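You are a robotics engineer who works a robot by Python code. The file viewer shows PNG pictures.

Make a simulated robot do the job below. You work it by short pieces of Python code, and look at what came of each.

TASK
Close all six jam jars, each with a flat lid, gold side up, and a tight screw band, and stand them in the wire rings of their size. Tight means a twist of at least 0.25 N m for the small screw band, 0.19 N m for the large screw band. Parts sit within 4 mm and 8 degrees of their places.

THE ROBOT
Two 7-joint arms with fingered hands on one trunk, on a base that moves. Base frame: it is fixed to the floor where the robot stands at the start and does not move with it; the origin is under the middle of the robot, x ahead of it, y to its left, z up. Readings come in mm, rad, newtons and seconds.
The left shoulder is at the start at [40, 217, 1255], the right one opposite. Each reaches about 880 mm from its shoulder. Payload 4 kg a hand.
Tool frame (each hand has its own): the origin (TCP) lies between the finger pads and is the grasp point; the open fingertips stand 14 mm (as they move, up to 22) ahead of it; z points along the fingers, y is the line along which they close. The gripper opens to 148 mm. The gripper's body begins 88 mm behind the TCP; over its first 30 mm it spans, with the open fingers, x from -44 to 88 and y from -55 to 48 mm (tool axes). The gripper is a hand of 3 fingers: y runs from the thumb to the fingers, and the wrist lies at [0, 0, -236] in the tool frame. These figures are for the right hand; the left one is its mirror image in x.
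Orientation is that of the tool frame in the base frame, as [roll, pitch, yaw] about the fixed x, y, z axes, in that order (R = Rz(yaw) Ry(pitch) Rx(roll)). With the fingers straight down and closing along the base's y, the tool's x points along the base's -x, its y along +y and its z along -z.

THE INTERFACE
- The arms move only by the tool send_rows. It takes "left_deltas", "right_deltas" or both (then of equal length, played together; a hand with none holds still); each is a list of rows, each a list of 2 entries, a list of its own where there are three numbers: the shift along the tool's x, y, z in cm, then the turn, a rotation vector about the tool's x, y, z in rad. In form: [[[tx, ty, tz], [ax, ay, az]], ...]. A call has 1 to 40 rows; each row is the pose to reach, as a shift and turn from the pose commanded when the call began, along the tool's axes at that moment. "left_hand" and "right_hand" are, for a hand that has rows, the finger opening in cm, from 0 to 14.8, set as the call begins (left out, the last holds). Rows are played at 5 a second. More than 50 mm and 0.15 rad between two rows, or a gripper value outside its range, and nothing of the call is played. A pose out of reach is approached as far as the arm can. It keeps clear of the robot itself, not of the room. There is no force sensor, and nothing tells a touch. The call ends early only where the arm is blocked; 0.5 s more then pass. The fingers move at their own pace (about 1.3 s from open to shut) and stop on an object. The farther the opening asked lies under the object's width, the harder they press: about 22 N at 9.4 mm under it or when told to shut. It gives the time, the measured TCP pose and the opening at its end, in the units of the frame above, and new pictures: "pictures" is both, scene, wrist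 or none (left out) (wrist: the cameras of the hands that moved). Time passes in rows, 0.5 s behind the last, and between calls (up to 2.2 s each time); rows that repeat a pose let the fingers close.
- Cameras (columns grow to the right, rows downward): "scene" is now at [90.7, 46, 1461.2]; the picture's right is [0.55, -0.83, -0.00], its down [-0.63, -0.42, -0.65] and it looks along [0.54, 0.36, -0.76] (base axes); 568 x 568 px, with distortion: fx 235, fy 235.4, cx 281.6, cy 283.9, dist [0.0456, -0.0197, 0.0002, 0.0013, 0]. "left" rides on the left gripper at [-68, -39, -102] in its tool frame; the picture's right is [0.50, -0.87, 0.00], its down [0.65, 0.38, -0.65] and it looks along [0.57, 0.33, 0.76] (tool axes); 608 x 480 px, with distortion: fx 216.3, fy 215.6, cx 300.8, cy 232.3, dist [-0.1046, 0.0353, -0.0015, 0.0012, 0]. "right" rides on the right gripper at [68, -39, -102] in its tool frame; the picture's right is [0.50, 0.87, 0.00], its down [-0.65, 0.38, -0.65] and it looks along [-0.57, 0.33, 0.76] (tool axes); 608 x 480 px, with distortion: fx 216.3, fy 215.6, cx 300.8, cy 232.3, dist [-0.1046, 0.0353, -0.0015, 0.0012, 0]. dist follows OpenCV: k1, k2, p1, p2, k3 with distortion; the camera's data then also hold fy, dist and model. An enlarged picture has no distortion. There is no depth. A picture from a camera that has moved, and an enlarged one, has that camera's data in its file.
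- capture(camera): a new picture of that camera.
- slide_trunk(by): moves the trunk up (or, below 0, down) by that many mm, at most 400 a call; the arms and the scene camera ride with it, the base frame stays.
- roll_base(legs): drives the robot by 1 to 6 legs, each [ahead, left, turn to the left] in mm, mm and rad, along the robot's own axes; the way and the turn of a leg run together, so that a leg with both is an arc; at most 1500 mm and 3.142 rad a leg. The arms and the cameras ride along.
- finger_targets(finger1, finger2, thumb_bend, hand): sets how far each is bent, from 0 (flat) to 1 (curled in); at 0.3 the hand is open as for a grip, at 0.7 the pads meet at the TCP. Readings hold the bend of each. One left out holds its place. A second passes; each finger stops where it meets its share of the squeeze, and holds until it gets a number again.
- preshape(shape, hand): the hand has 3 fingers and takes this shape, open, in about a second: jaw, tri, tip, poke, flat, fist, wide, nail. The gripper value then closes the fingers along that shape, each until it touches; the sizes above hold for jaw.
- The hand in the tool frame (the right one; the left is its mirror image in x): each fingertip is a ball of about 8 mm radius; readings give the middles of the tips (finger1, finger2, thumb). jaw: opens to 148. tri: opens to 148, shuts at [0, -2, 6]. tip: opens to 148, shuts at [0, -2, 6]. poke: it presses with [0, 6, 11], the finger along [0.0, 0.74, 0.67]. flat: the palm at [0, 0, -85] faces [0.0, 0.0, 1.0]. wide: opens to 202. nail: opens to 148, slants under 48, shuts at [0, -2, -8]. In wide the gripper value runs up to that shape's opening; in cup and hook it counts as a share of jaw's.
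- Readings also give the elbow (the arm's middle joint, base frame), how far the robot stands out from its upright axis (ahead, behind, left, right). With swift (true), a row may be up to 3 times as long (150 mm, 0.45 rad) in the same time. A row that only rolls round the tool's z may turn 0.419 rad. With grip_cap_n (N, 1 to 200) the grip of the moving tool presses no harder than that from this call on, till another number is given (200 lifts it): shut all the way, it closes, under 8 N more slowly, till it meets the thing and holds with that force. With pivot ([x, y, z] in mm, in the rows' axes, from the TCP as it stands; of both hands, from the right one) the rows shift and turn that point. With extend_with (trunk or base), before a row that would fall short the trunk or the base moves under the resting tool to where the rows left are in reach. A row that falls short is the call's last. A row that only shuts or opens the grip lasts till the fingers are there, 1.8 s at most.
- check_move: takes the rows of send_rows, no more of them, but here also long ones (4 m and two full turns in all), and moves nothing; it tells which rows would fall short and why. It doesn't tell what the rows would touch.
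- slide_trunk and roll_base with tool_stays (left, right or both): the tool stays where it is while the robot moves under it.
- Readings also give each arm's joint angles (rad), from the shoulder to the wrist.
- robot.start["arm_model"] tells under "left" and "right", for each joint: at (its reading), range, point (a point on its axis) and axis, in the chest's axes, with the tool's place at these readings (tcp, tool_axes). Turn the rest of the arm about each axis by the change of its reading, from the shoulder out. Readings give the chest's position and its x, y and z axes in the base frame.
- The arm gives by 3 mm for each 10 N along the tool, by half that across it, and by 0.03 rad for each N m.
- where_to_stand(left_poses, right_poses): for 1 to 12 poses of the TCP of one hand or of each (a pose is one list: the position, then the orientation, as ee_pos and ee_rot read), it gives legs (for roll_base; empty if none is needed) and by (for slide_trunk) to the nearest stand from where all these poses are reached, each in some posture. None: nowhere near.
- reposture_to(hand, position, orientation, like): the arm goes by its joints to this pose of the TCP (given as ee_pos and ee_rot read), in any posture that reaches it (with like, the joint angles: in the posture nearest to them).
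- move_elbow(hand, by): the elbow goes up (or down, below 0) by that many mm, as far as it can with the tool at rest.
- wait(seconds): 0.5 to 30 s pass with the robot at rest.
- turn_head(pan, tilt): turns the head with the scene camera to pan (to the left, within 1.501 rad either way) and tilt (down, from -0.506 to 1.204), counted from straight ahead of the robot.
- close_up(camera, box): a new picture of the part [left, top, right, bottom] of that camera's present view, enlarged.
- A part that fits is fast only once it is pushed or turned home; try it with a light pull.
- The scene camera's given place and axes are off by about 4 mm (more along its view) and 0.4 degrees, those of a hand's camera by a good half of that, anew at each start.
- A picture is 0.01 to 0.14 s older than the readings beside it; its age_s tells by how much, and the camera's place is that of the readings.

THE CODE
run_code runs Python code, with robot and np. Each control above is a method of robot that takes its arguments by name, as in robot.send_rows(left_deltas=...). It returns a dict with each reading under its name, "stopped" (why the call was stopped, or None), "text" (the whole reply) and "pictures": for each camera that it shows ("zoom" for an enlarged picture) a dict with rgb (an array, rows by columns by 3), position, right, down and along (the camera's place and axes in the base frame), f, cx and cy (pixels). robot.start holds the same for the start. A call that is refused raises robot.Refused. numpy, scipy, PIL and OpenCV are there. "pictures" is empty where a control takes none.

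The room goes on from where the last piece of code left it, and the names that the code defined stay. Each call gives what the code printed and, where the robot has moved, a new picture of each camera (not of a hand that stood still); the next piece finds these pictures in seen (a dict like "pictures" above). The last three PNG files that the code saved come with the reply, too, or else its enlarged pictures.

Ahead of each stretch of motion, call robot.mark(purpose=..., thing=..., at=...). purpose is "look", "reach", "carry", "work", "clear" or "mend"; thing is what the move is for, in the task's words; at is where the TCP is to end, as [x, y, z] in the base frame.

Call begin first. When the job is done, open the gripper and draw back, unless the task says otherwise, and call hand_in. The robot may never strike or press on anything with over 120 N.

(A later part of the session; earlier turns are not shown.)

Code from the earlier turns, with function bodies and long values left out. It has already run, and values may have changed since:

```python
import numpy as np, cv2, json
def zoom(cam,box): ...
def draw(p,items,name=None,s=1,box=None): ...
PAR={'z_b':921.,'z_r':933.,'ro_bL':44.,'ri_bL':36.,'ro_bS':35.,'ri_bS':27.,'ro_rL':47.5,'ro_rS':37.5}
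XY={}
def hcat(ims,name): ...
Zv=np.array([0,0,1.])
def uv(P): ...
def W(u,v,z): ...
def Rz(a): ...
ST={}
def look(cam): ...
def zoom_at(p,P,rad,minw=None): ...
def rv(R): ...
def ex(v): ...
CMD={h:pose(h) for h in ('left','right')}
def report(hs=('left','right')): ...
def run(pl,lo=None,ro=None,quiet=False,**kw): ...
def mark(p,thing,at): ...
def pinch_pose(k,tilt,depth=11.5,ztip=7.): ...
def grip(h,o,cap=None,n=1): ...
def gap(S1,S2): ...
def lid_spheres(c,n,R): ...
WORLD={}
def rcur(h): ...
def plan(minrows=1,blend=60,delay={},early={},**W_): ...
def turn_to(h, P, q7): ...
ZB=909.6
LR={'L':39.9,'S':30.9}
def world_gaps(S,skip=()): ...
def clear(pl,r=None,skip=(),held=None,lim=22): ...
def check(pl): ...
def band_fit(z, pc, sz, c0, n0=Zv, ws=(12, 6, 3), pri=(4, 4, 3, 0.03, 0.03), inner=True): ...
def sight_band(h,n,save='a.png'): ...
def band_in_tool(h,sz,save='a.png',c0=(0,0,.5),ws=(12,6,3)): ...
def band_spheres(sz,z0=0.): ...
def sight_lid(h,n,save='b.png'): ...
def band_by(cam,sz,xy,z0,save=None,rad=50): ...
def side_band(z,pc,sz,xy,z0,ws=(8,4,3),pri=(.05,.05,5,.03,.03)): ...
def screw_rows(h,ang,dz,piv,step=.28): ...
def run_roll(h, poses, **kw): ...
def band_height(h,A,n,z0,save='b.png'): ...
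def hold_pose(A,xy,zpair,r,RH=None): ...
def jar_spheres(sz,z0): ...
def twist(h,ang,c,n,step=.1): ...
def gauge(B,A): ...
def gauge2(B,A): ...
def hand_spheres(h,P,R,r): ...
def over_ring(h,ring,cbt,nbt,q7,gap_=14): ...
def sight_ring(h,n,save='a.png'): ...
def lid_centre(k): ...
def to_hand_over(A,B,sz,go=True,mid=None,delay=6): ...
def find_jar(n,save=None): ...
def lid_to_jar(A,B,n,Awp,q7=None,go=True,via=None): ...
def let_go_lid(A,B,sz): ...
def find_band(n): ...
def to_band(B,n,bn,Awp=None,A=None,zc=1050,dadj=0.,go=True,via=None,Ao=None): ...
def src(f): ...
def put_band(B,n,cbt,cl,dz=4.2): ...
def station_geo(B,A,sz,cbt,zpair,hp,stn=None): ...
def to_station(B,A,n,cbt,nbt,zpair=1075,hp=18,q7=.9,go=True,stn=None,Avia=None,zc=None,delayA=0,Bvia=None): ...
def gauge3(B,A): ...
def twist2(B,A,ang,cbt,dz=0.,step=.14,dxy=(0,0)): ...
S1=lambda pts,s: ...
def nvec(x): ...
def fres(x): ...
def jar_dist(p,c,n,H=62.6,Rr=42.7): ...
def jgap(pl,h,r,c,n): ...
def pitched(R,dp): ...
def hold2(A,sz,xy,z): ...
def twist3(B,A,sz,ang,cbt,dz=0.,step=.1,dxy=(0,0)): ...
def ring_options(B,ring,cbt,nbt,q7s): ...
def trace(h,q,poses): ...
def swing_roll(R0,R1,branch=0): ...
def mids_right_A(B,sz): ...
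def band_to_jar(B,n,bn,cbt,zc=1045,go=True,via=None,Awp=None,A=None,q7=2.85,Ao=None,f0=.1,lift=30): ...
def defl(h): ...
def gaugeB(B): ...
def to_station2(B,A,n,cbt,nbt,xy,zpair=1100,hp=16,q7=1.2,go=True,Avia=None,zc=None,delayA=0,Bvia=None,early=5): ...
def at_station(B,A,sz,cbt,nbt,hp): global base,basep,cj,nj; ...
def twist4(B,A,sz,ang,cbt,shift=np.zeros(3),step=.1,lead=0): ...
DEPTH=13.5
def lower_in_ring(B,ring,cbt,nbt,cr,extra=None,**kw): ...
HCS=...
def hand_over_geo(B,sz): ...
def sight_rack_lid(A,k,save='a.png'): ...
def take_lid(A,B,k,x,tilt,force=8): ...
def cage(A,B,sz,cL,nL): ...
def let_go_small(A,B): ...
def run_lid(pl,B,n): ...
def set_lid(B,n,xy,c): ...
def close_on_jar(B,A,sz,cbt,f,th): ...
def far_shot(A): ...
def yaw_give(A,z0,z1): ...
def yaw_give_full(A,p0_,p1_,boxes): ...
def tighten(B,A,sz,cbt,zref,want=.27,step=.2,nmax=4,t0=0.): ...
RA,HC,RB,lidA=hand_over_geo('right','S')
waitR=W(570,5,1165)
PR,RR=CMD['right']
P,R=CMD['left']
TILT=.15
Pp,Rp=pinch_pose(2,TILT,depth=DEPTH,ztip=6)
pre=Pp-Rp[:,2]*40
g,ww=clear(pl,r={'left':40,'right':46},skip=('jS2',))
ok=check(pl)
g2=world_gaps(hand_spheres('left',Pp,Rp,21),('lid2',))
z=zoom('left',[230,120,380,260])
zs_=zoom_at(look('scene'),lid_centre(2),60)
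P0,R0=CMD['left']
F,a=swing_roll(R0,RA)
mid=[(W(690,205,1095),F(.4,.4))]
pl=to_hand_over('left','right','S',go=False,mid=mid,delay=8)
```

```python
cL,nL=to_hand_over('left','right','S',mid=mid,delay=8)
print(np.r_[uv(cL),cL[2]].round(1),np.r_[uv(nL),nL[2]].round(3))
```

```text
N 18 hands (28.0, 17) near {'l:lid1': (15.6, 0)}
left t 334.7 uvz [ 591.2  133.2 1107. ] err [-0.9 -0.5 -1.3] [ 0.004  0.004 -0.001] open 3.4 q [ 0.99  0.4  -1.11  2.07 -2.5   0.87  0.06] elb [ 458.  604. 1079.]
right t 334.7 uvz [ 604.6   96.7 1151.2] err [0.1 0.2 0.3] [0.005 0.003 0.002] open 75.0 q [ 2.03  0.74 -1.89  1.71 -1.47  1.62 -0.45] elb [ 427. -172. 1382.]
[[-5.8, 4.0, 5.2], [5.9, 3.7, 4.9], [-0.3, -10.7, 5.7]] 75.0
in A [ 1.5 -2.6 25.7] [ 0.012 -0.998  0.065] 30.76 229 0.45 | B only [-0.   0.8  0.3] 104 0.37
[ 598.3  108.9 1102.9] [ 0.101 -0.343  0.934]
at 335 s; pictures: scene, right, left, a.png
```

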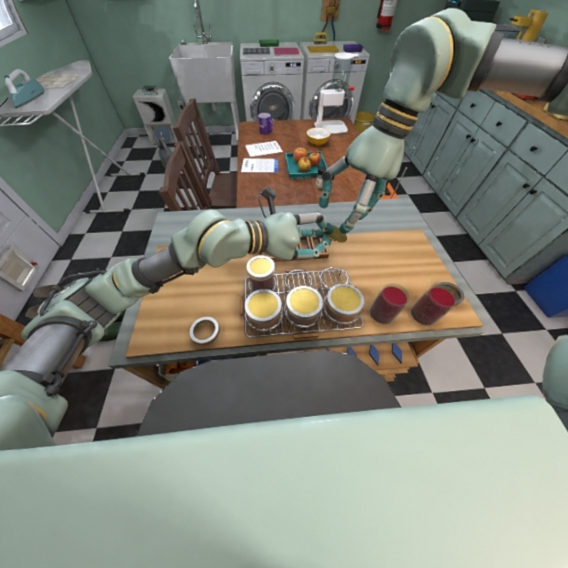

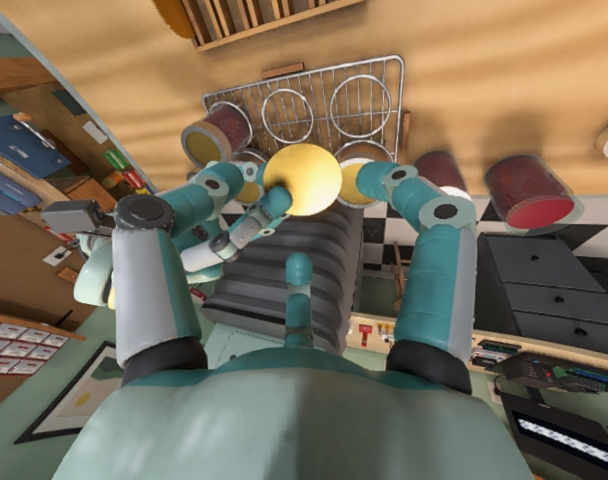

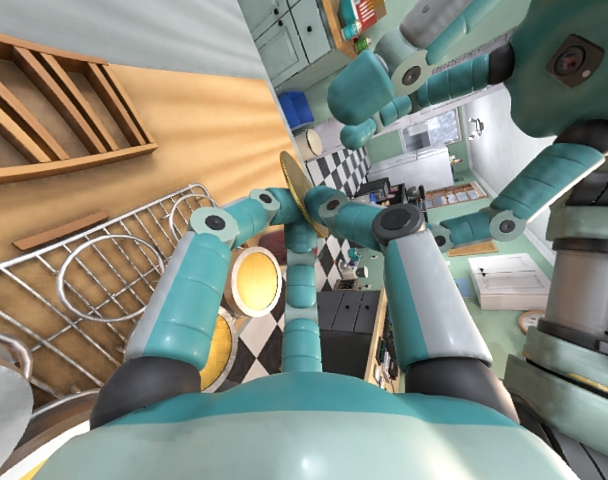

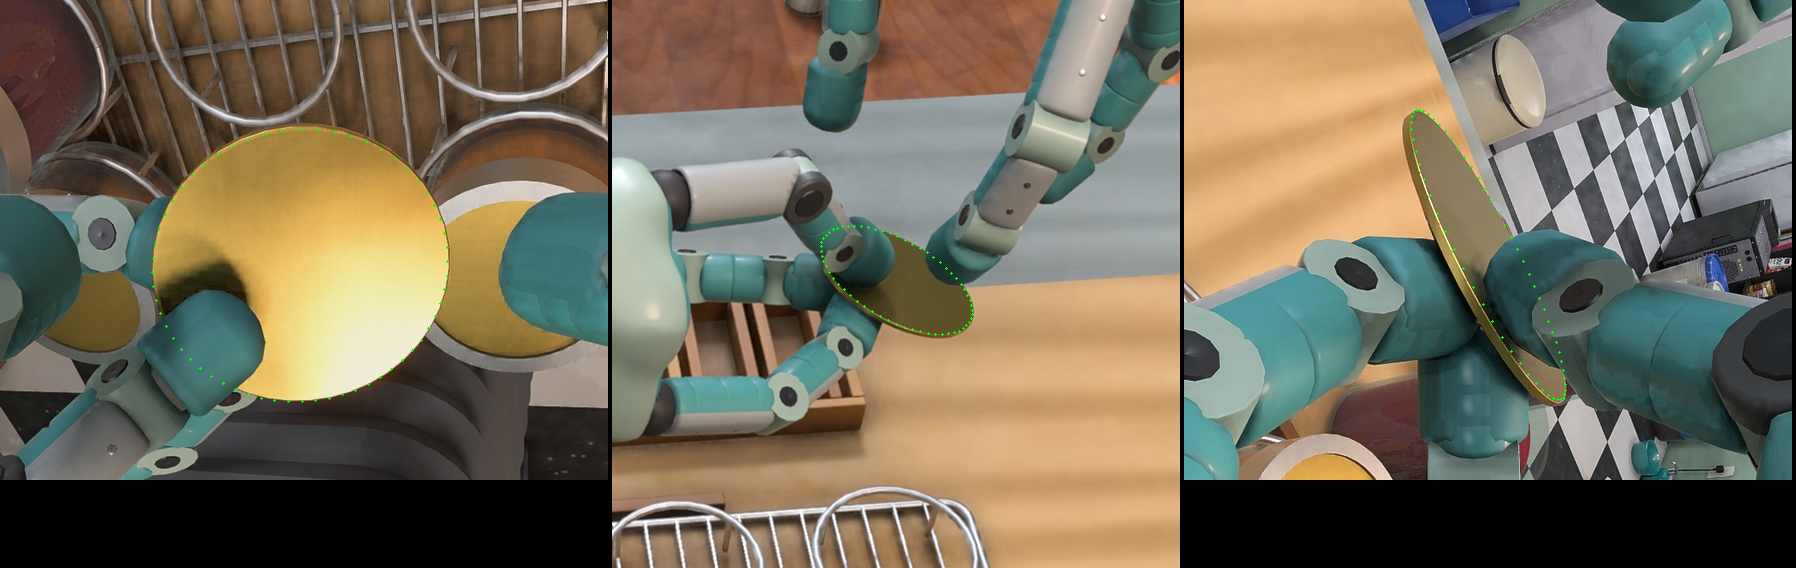

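```python
c,n=cage('left','right','S',cL,nL)
print(ST['left_fingertips'],ST['left_opening'])
z=zoom_at(look('scene'),cL,60);hcat([z['rgb'],zoom('left',[220,110,390,290])['rgb']],'b.png')
```

```text
[(-4.2, -10), (-3.2, -8), (-2.1, -6), (-1.0, -4), (0.1, -2), (1.2, 0), (2.3, 2), (1.9, 4), (0.8, 6), (-0.2, 8), (-1.2, 10)]
N 5 hands (6.1, 4) near {}
lid in tool [ 0.9  0.2 -2.6] [-0.027 -0.012 -1.   ] 30.91 101 0.37
right t 337.8 open 54.4 [[30.9, 16.6, 6.1], [-30.8, 17.9, 6.0], [0.7, -36.7, 6.7]] [0.55, 0.55, 0.56]
lid in tool [ 0.9  0.4 -2.6] [-0.035 -0.019 -0.999] 30.91 99 0.35
[[-5.8, 4.0, 5.2], [5.9, 3.7, 4.9], [-0.3, -10.7, 5.7]] 3.7
at 338 s; pictures: scene, right, a.png, b.png
```

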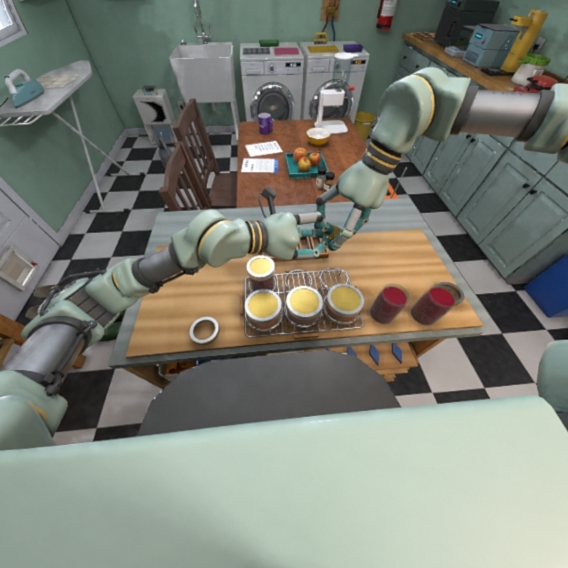

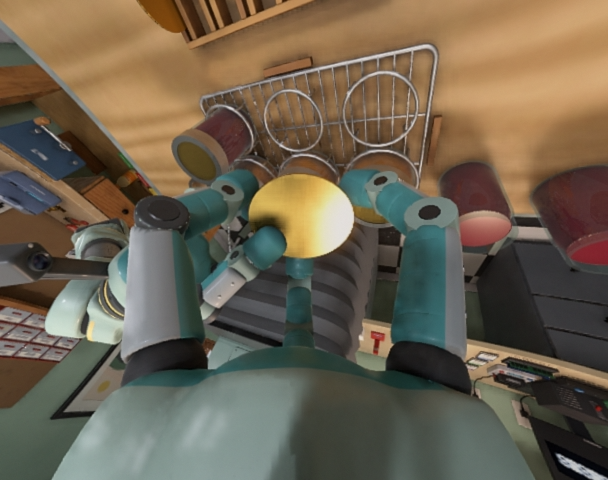

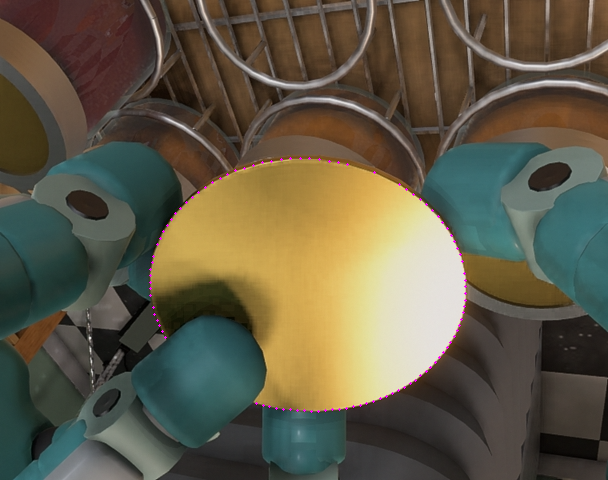

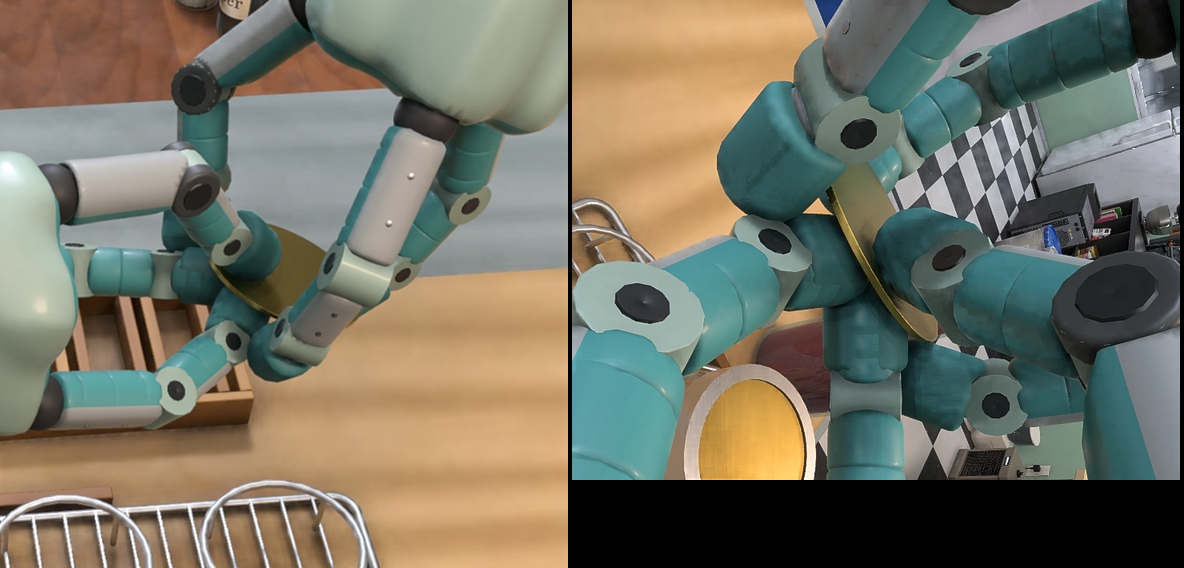

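```python
c,n=let_go_small('left','right')
xyS,ne=find_jar('jS3')
STR=W(600,105,0)
PAh,RAh=hold2('left','S',STR[:2],1140);WAITL=(PAh-RAh[:,2]*135,RAh)
for q7 in (-1.2,-1.5,-1.8,-2.1):
    Re,dy=turn_to('right',np.r_[XY['jS3'],1013],q7);print(q7,round(dy,2),round(world_gaps(hand_spheres('right',np.r_[XY['jS3'],1013],Rz(dy)@Re,44))['jS2'],1))
pl=lid_to_jar('left','right','jS3',[WAITL],go=False,via=[(W(520,-40,1105),36)])
print([round(gap(hand_spheres('right',*pl['right'][i],35.5),hand_spheres('left',*pl['left'][i],rcur('left'))),1) for i in range(len(pl['left']))])
```

```text
[[-12.0, 7.2, 5.5], [12.2, 7.6, 6.1], [-0.3, -19.8, 5.5]] [0.67, 0.67, 0.64] [[30.9, 16.6, 6.1], [-30.8, 17.9, 6.0], [0.2, -35.5, 6.4]]
lid in tool [-0.3  1.  -2.3] [-0.02  -0.022 -1.   ] 30.9 102 0.38
jS3 by scene [ 477.  -132.8] shift [-0. -0.] {'j': 50, 'n': 50}
-1.2 0.65 16.5
-1.5 0.95 20.5
-1.8 1.25 30.6
-2.1 1.55 43.8
N 17 hands (0.7, 0) near {'r:jS3': (19.7, 16)}
dy 0.9019274137746653
[0.7, 6.4, 14.8, 24.0, 31.2, 42.4, 62.2, 90.6, 122.8, 153.5, 187.4, 223.1, 249.1, 265.7, 269.7, 273.1, 274.7]
at 339 s; pictures: scene, left, a.png
```

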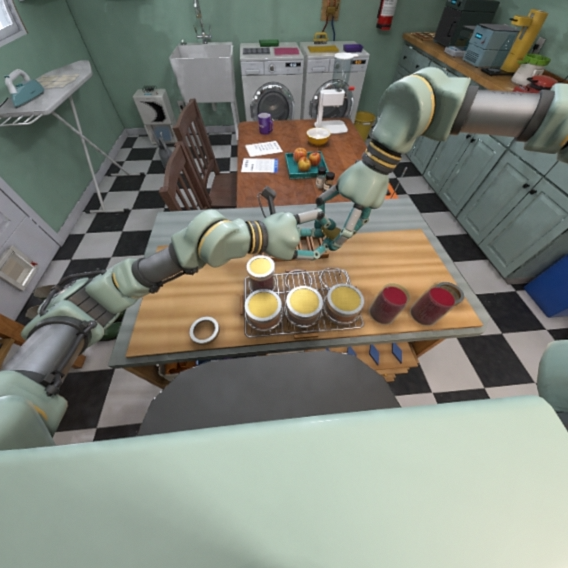

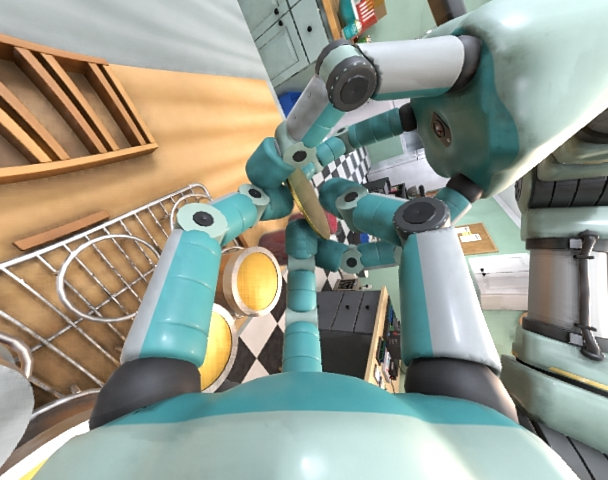

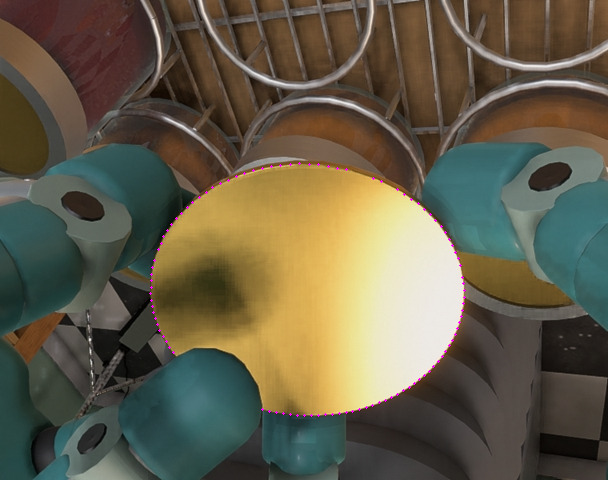

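```python
pl=lid_to_jar('left','right','jS3',[WAITL],q7=-1.9,go=False,via=[(W(520,-40,1105),36)]);assert check(pl)
xy,c=run_lid(pl,'right','jS3')
```

```text
N 17 hands (0.7, 0) near {'r:jS3': (19.7, 16)}
dy 1.3019274137746653
right t 342.9 uvz [ 475.8 -131.  1040.1] err [-1.2  1.7  1.1] [0.007 0.005 0.001] open 57.1 q [ 2.15  1.39 -2.16  2.18 -2.06  1.8  -1.91] elb [ 252. -303. 1296.]
left t 342.9 uvz [ 555.3  238.7 1151.9] err [ 0.  -1.3  0. ] [-0.001  0.003 -0.001] open 14.7 q [ 0.73  0.56 -0.68  2.32 -2.28  1.05  0.82] elb [ 396.  668. 1039.]
lid in tool [-0.1  1.1 -2.4] [-0.018 -0.021 -1.   ] 30.9 111 0.4
jar [ 477.9 -135.7] shift [ 0.9 -2.9] from hand [ 0.9 -2.9] 86 of 120
jar - lid [ 0.5 -1.9]
at 343 s; pictures: scene, right, left, a.png, b.png
```

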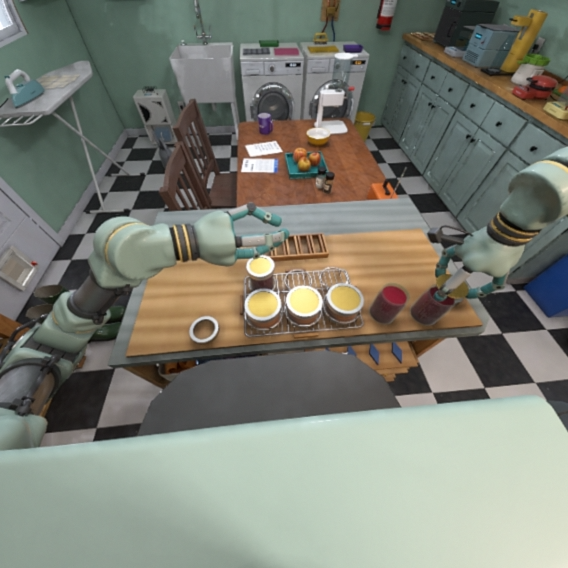

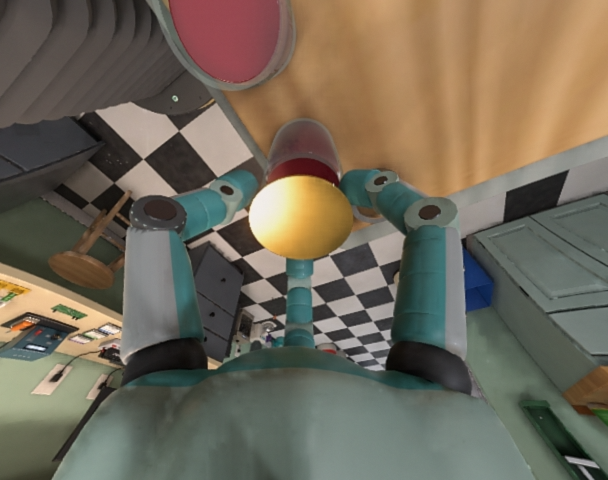

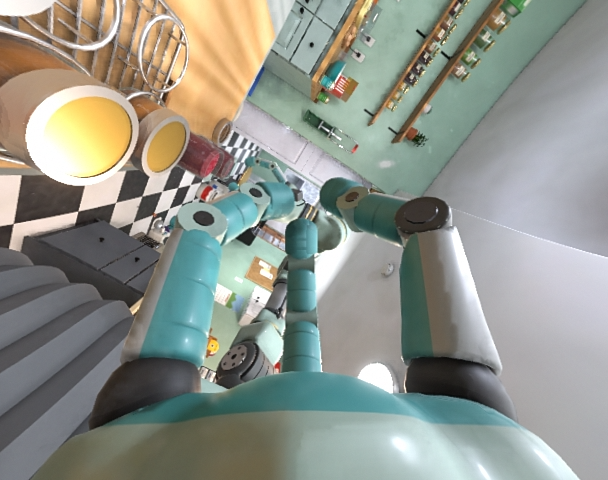

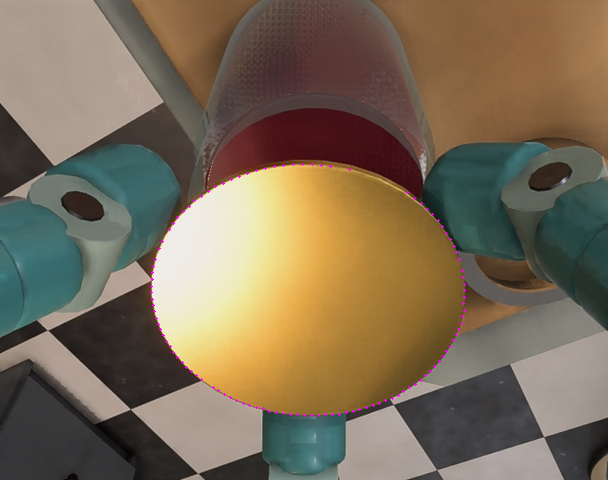

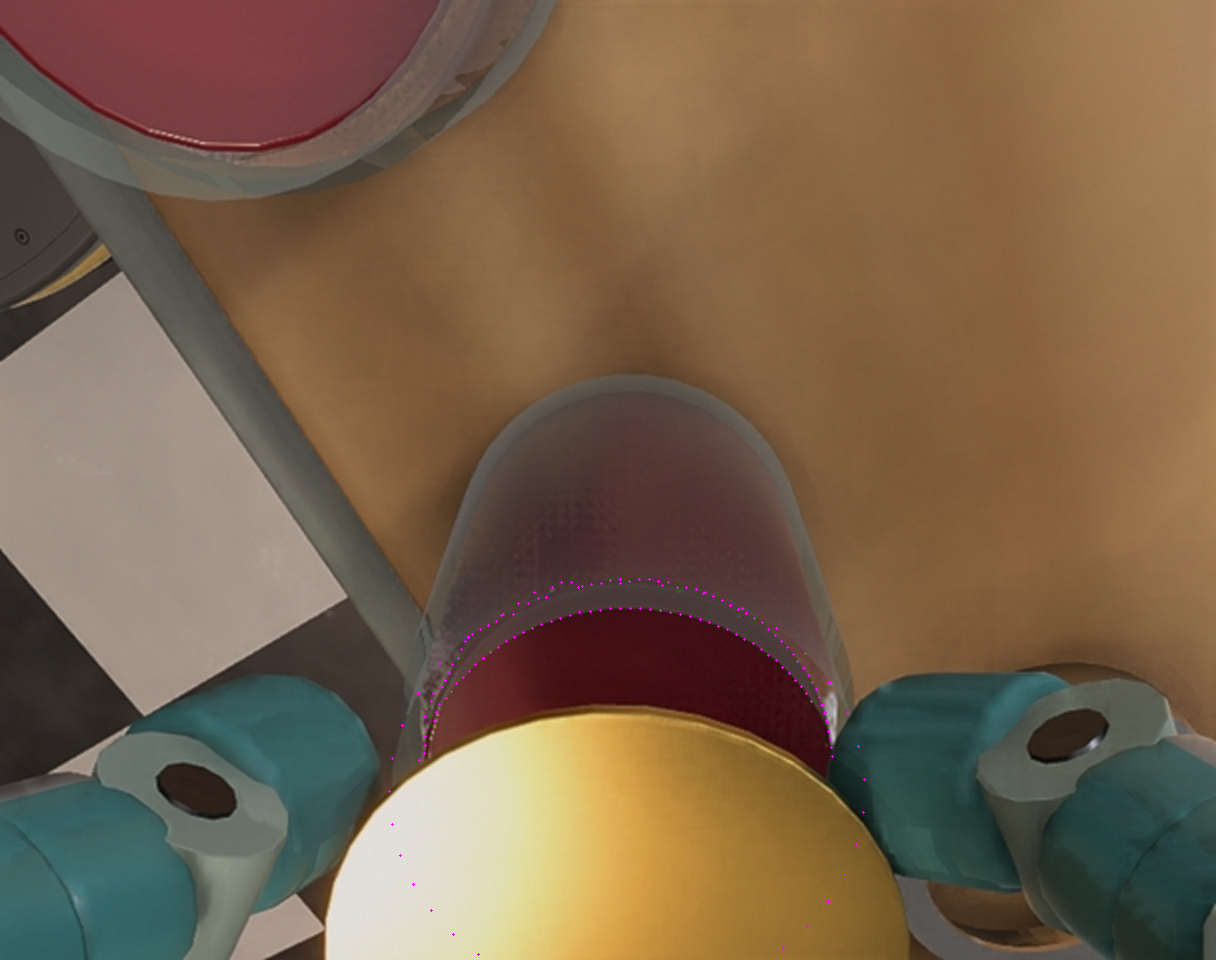

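```python
cl,nl=set_lid('right','jS3',xy,c);report(['right'])
find_band('bS3')
WORLD['jS3']=(XY['jS3'],32,ZB,1007.)
P,R=CMD['right'];b=np.r_[XY['bS3'],PAR['z_b']]
for dy in np.arange(-.6,1.1,.2):
    R_=Rz(dy)@R;print(round(dy,1),[round(min(world_gaps(hand_spheres('right',b+Zv*k,R_,48.5),('bS3','board')).values()),1) for k in (0,15,30,45,60,75,90)])
print(turn_to('right',P,-2.85)[1])
```

```text
right t 345.7 open 71.6 [[37.0, 21.7, 6.0], [-37.1, 20.9, 6.1], [0.0, -44.4, 6.0]] [0.51, 0.51, 0.5]
hand [ 478.  -134.7] 0.9 [-0.004 -0.015  1.   ] 107 | scene [ 477. -133.] 1.0 [ 0.011 -0.006  1.   ] 84 | jar [ 477.9 -135.7]
right t 345.7 uvz [ 476.7 -135.8 1011.9] err [-1.1 -0.5 -0.8] [0.008 0.003 0.001] open 71.6 q [ 2.08  1.4  -2.18  2.18 -2.08  1.72 -1.88] elb [ 251. -303. 1288.]
bS3 by scene shift [-0.2  0.1] 53
-0.6 [16.7, 16.7, 16.7, 17.9, 19.6, 22.0, 26.1]
-0.4 [5.7, 5.7, 5.7, 7.3, 9.6, 12.9, 18.5]
-0.2 [-2.4, -2.4, -2.4, -0.1, 2.5, 6.9, 13.4]
0.0 [-5.2, -5.2, -5.2, -2.6, 0.1, 4.9, 11.8]
0.2 [-1.6, -1.6, -1.6, 0.6, 3.1, 7.5, 13.9]
0.4 [6.9, 6.9, 6.9, 8.5, 10.7, 13.9, 19.3]
0.6 [8.9, 18.2, 18.2, 19.3, 21.0, 23.3, 27.2]
0.8 [6.9, 21.9, 30.6, 31.4, 32.6, 34.1, 36.5]
1.0 [6.9, 21.9, 36.9, 43.8, 44.5, 45.3, 46.5]
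0.9778855864133074
at 346 s; pictures: scene, right, a.png
```

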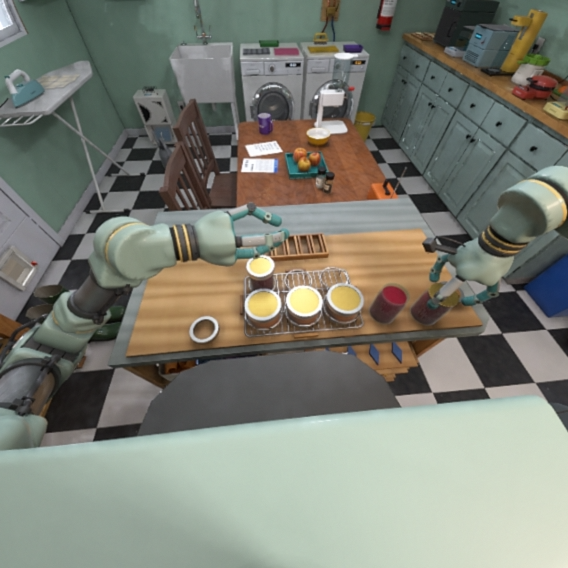

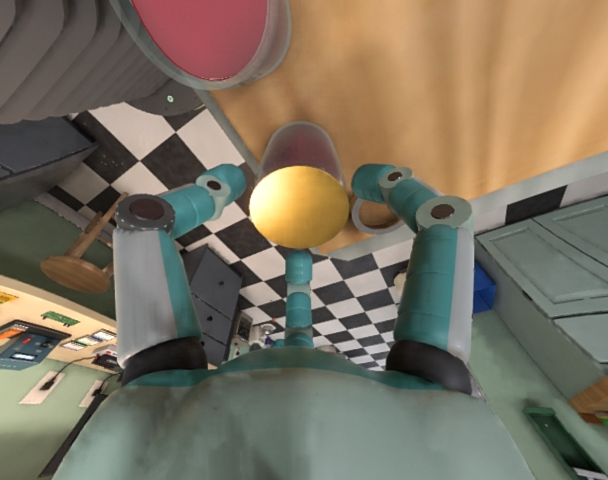

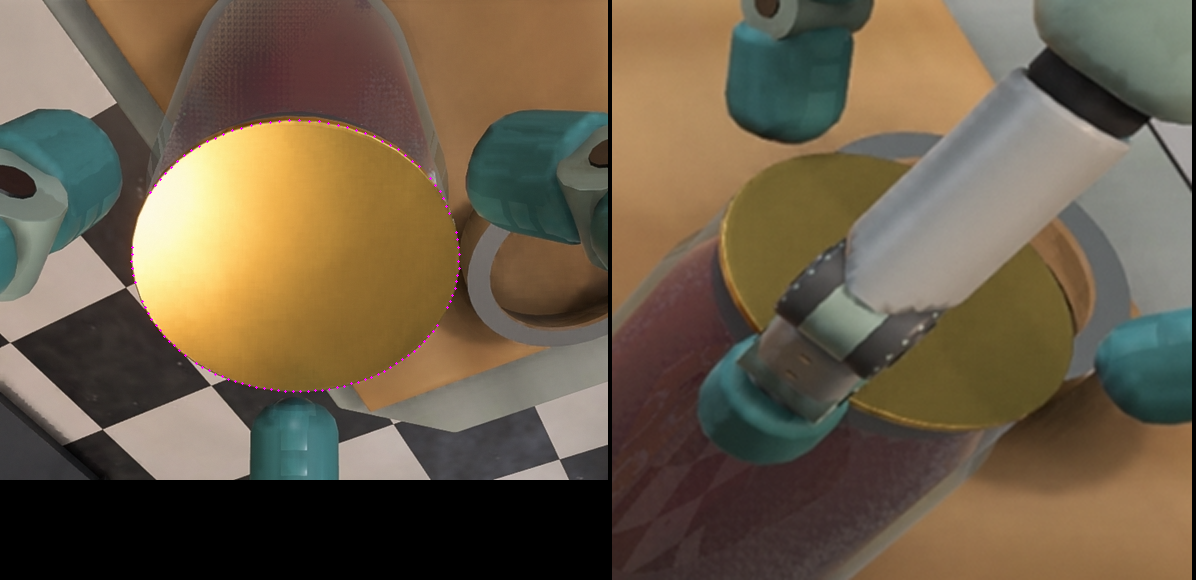

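```python
cb,ne=to_band('right','jS3','bS3',zc=1050,dadj=-.42)
z=zoom_at(look('scene'),np.r_[XY['jS3'],990],110);draw(z,[],'b.png')
```

```text
N 11 hands (257.9, 0) near {'r:jS3': (8.5, 0), 'r:bS3': (21.3, 10)}
N 3 hands (346.5, 0) near {'r:jS3': (10.3, 2)}
dy 0.5578855864133074
right t 348.5 uvz [ 529.2 -222.6  955.8] err [-0.7  1.2 -1.1] [0.005 0.001 0.   ] open 81.1 q [ 1.91  1.35 -2.2   1.78 -1.99  1.5  -2.71] elb [ 270. -296. 1278.]
band [ 531.1 -226.8] 925.3 shift [ 1.2 -3. ] 217
at 349 s; pictures: scene, right, a.png, b.png
```

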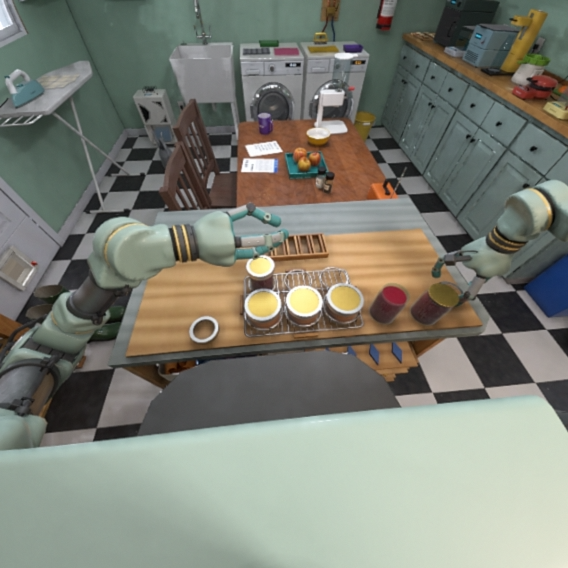

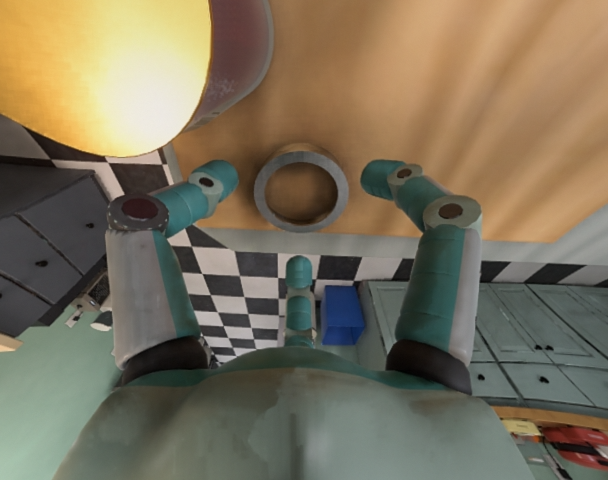

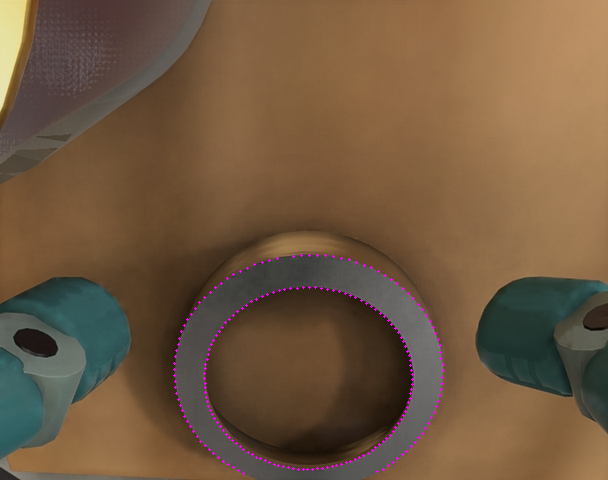

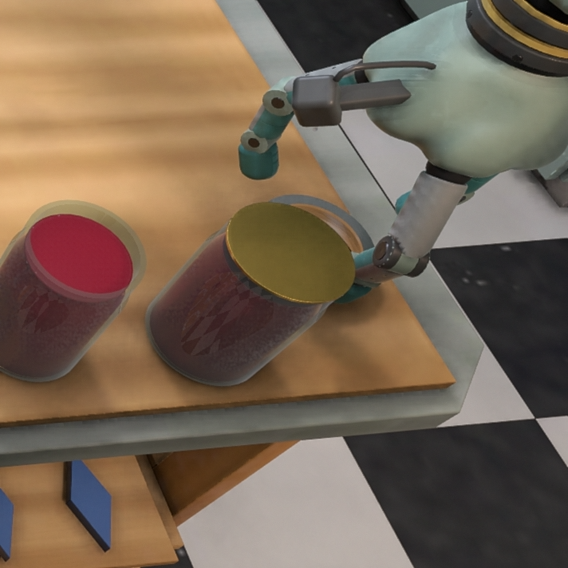

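```python
R=CMD['right'][1];Pg=np.r_[cb[:2],PAR['z_b']-.8]-R@np.array([.3,-.5,0])
mark('reach','small screw band',Pg);run(plan(right=[(Pg,R,14)]))
grip('right',0,12)
cbt,nbt=band_in_tool('right','S',save='c.png')
assert 56<ST['right_opening']<66 and -nbt[2]>.998 and abs(cbt[2])<2.5
cbt,nbt,cl=band_to_jar('right','jS3','bS3',cbt,zc=1052,f0=.1,lift=75)
```

```text
right t 349.8 uvz [ 530.3 -227.   923.9] err [-1.1  0.3 -0.2] [0.006 0.001 0.002] open 81.0 q [ 1.81  1.33 -2.2   1.73 -1.96  1.38 -2.68] elb [ 278. -295. 1271.]
right t 351.6 open 57.3 [[38.6, 22.1, 5.8], [-38.8, 21.9, 6.3], [0.3, -26.5, 5.0]] [0.51, 0.5, 0.59]
band in tool [ 0.4 -0.6 -2.5] [-0.094 -0.138 -0.986] 17
Traceback (most recent call last):
  File "code196", line 5, in <module>
    assert 56<ST['right_opening']<66 and -nbt[2]>.998 and abs(cbt[2])<2.5
           ^^^^^^^^^^^^^^^^^^^^^^^^^^^^^^^^^^^^^^^^^^^^^^^^^^^^^^^^^^^^^^
AssertionError
at 352 s; pictures: scene, right, c.png
```

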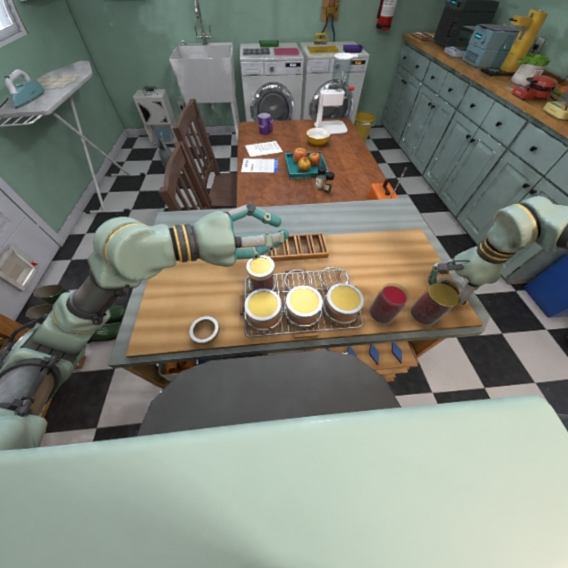

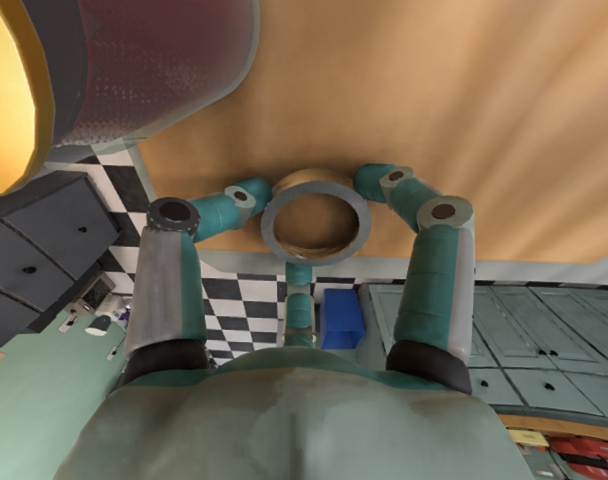

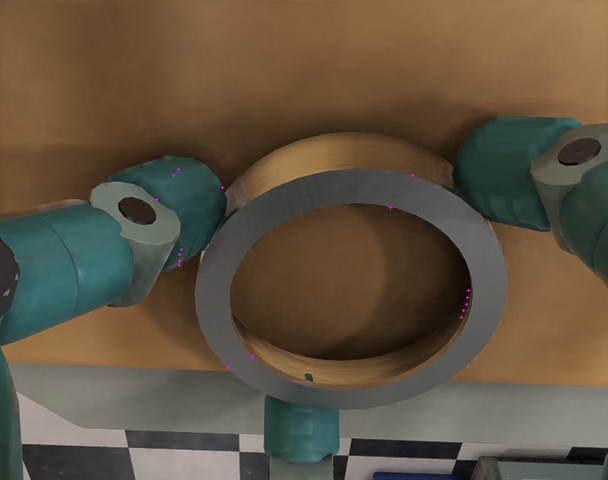

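```python
P,R=CMD['right'];mark('mend','small screw band',P+Zv*2)
run({'right':[(P+Zv*1.5,R)]},ro=82,quiet=True);print(ST['right_fingertips']);report(['right'])
c2,n2=band_in_tool('right','S',c0=(0,9,1),ws=(24,12,6,3))
```

```text
[[44.1, 25.1, 6.0], [-44.4, 25.1, 6.3], [0.0, -37.0, 5.0]]
right t 352.5 uvz [ 530.  -226.2  923.8] err [-1.4  1.1 -1.8] [0.004 0.004 0.004] open 72.9 q [ 1.82  1.33 -2.2   1.74 -1.97  1.39 -2.68] elb [ 279. -296. 1269.]
band in tool [-1.4 12.3  0. ] [ 0.006 -0.011 -1.   ] 190
at 353 s; pictures: scene, right, a.png
```

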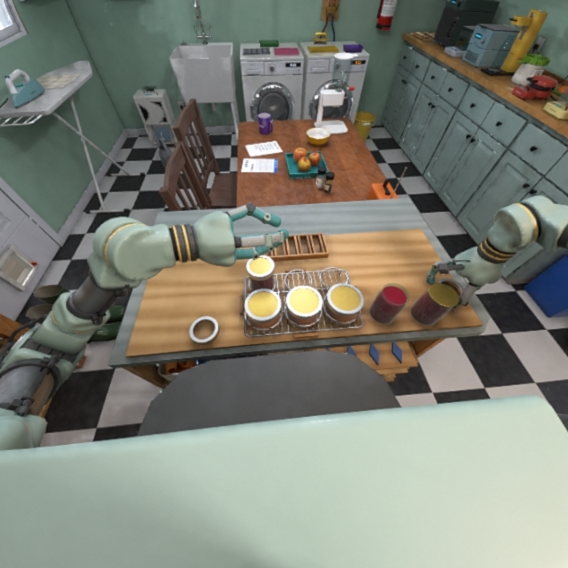

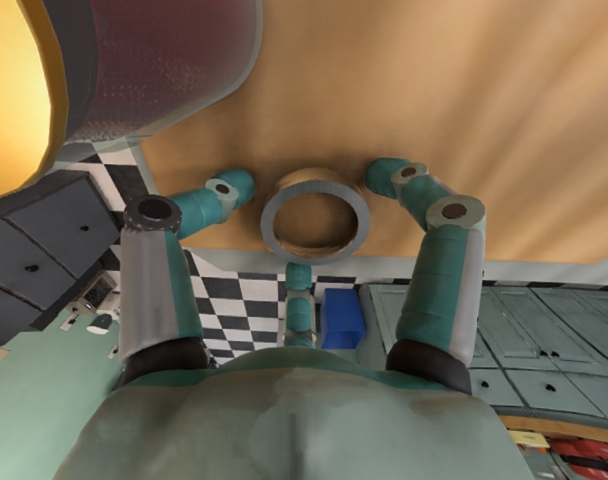

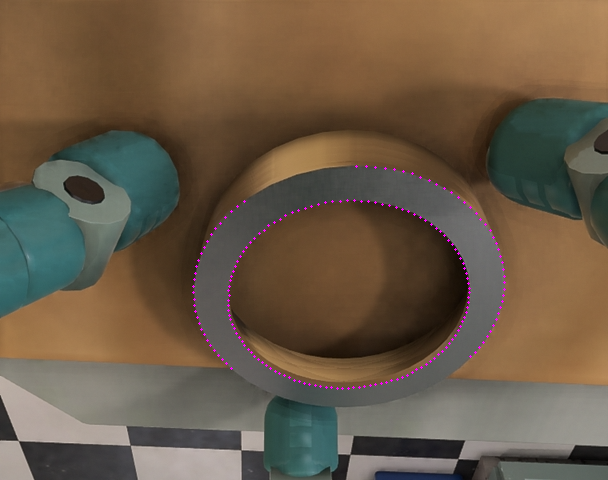

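```python
P,R=CMD['right'];cbw=P+R@c2
run(plan(right=[(P+Zv*4+R@np.array([-.5,2,0]),R,4),(P+Zv*4+R@np.array([-.7,6,0]),R,4)],blend=1));print(ST['right_fingertips'],ST['right_opening'])
c3,n3=band_in_tool('right','S',c0=(-.7,6.3,4),ws=(12,6,3));print(uv(cbw),uv(CMD['right'][0]+R@c3),(CMD['right'][0]+R@c3)[2])
```

```text
right t 353.6 uvz [ 536.6 -227.4  929.5] err [ 0.1  3.2 -0.1] [0.004 0.003 0.004] open 82.7 q [ 1.82  1.32 -2.19  1.71 -1.96  1.4  -2.7 ] elb [ 282. -297. 1269.]
[[43.0, 24.9, 5.8], [-43.6, 24.9, 6.0], [-0.3, -49.8, 5.8]] 82.7
band in tool [-1.9  6.3  4.8] [ 0.006 -0.01  -1.   ] 190
[ 541.77907395 -234.08176327] [ 541.22948754 -235.12515266] 924.8709837969235
at 354 s; pictures: scene, right, a.png
```

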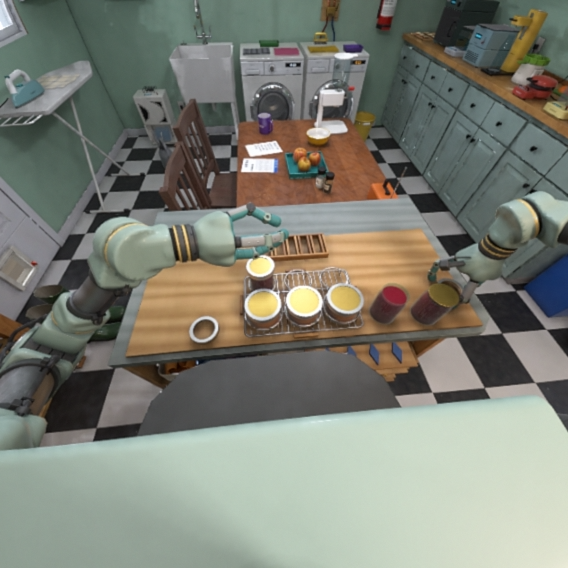

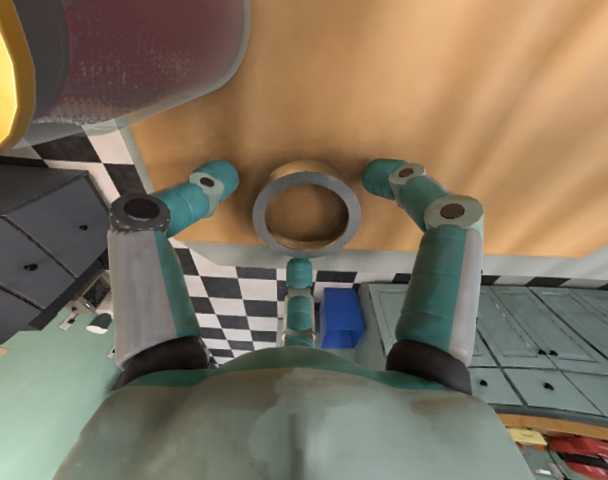

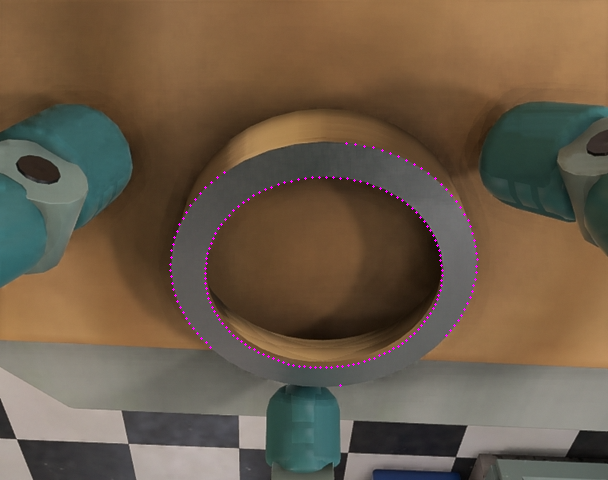

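```python
P,R=CMD['right'];Pg=P+R@c3-R@np.array([.2,-.3,.4])
run(plan(right=[(Pg+Zv*2,R,5),(Pg,R,3)],blend=1))
c4,n4=band_in_tool('right','S',c0=(.2,-.3,.4));assert c4[2]>-.4 and np.linalg.norm(c4[:2])<3
grip('right',0,12)
cbt,nbt=band_in_tool('right','S',c0=c4,save='c.png')
```

```text
right t 354.5 uvz [ 540.8 -233.8  923.7] err [-0.6  1.6 -1.6] [0.004 0.004 0.004] open 82.7 q [ 1.8   1.31 -2.19  1.68 -1.94  1.38 -2.72] elb [ 283. -298. 1269.]
band in tool [ 0.7 -0.8  0.1] [ 0.004 -0.008 -1.   ] 196
right t 355.9 open 61.5 [[33.9, 20.0, 6.7], [-34.1, 18.8, 6.3], [0.1, -37.2, 6.2]] [0.53, 0.53, 0.54]
band in tool [ 0.2  1.2 -0.7] [ 0.013 -0.012 -1.   ] 171
at 356 s; pictures: scene, right, a.png, c.png
```

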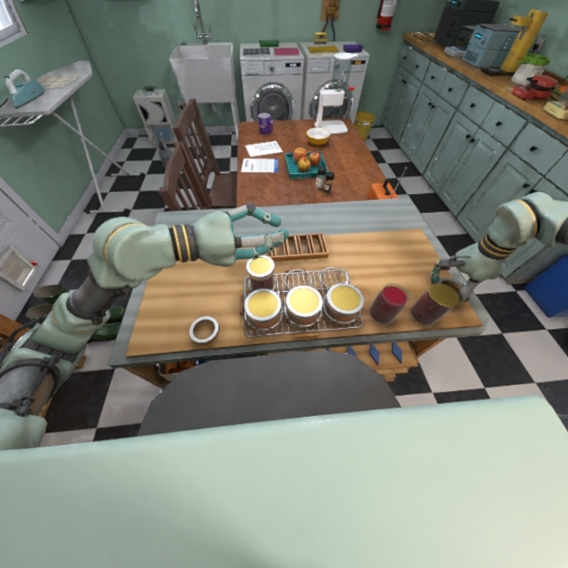

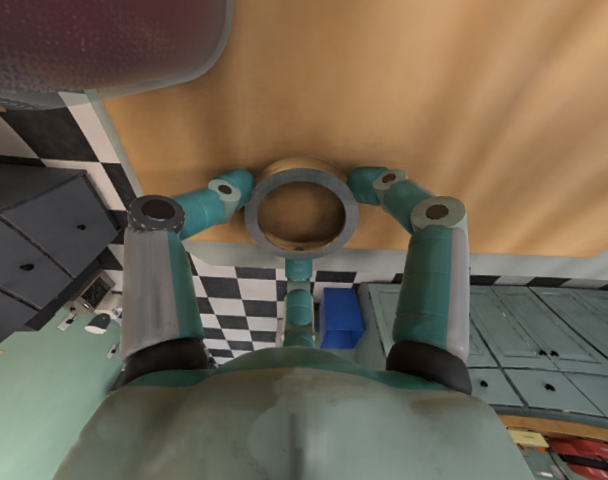

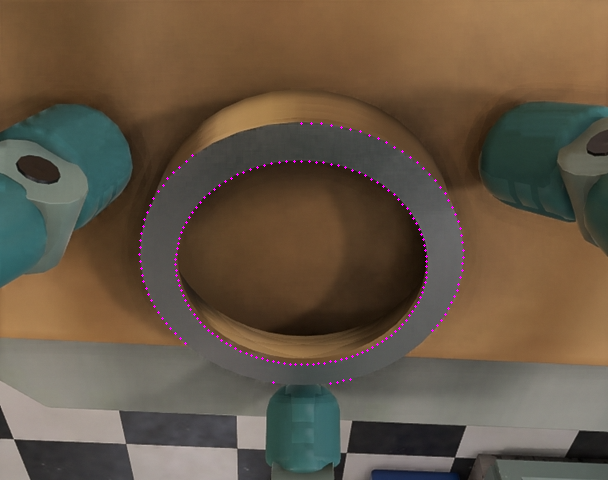

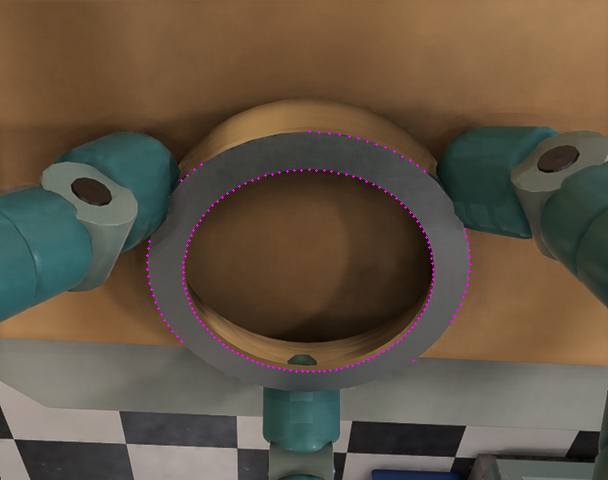

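```python
cbt,nbt,cl=band_to_jar('right','jS3','bS3',cbt,zc=1052,f0=.1,lift=75)
```

```text
N 10 hands (271.2, 9) near {'r:jS3': (16.4, 9)}
dy 0.36758116985223976
right t 358.4 uvz [ 474.6 -135.  1038.3] err [-2.1  0.8  0.3] [ 0.002 -0.002 -0.002] open 61.5 q [ 2.12  1.4  -2.13  2.18 -2.08  1.81 -2.84] elb [ 251. -302. 1293.]
band in tool [ 0.4  1.3 -0.8] [ 0.009  0.001 -1.   ] 171
lid [ 477.5 -135.1] 1.0 shift [-0.4  0.6] 82
lid - band [-0.5  0.3]
at 358 s; pictures: scene, right, a.png, b.png
```

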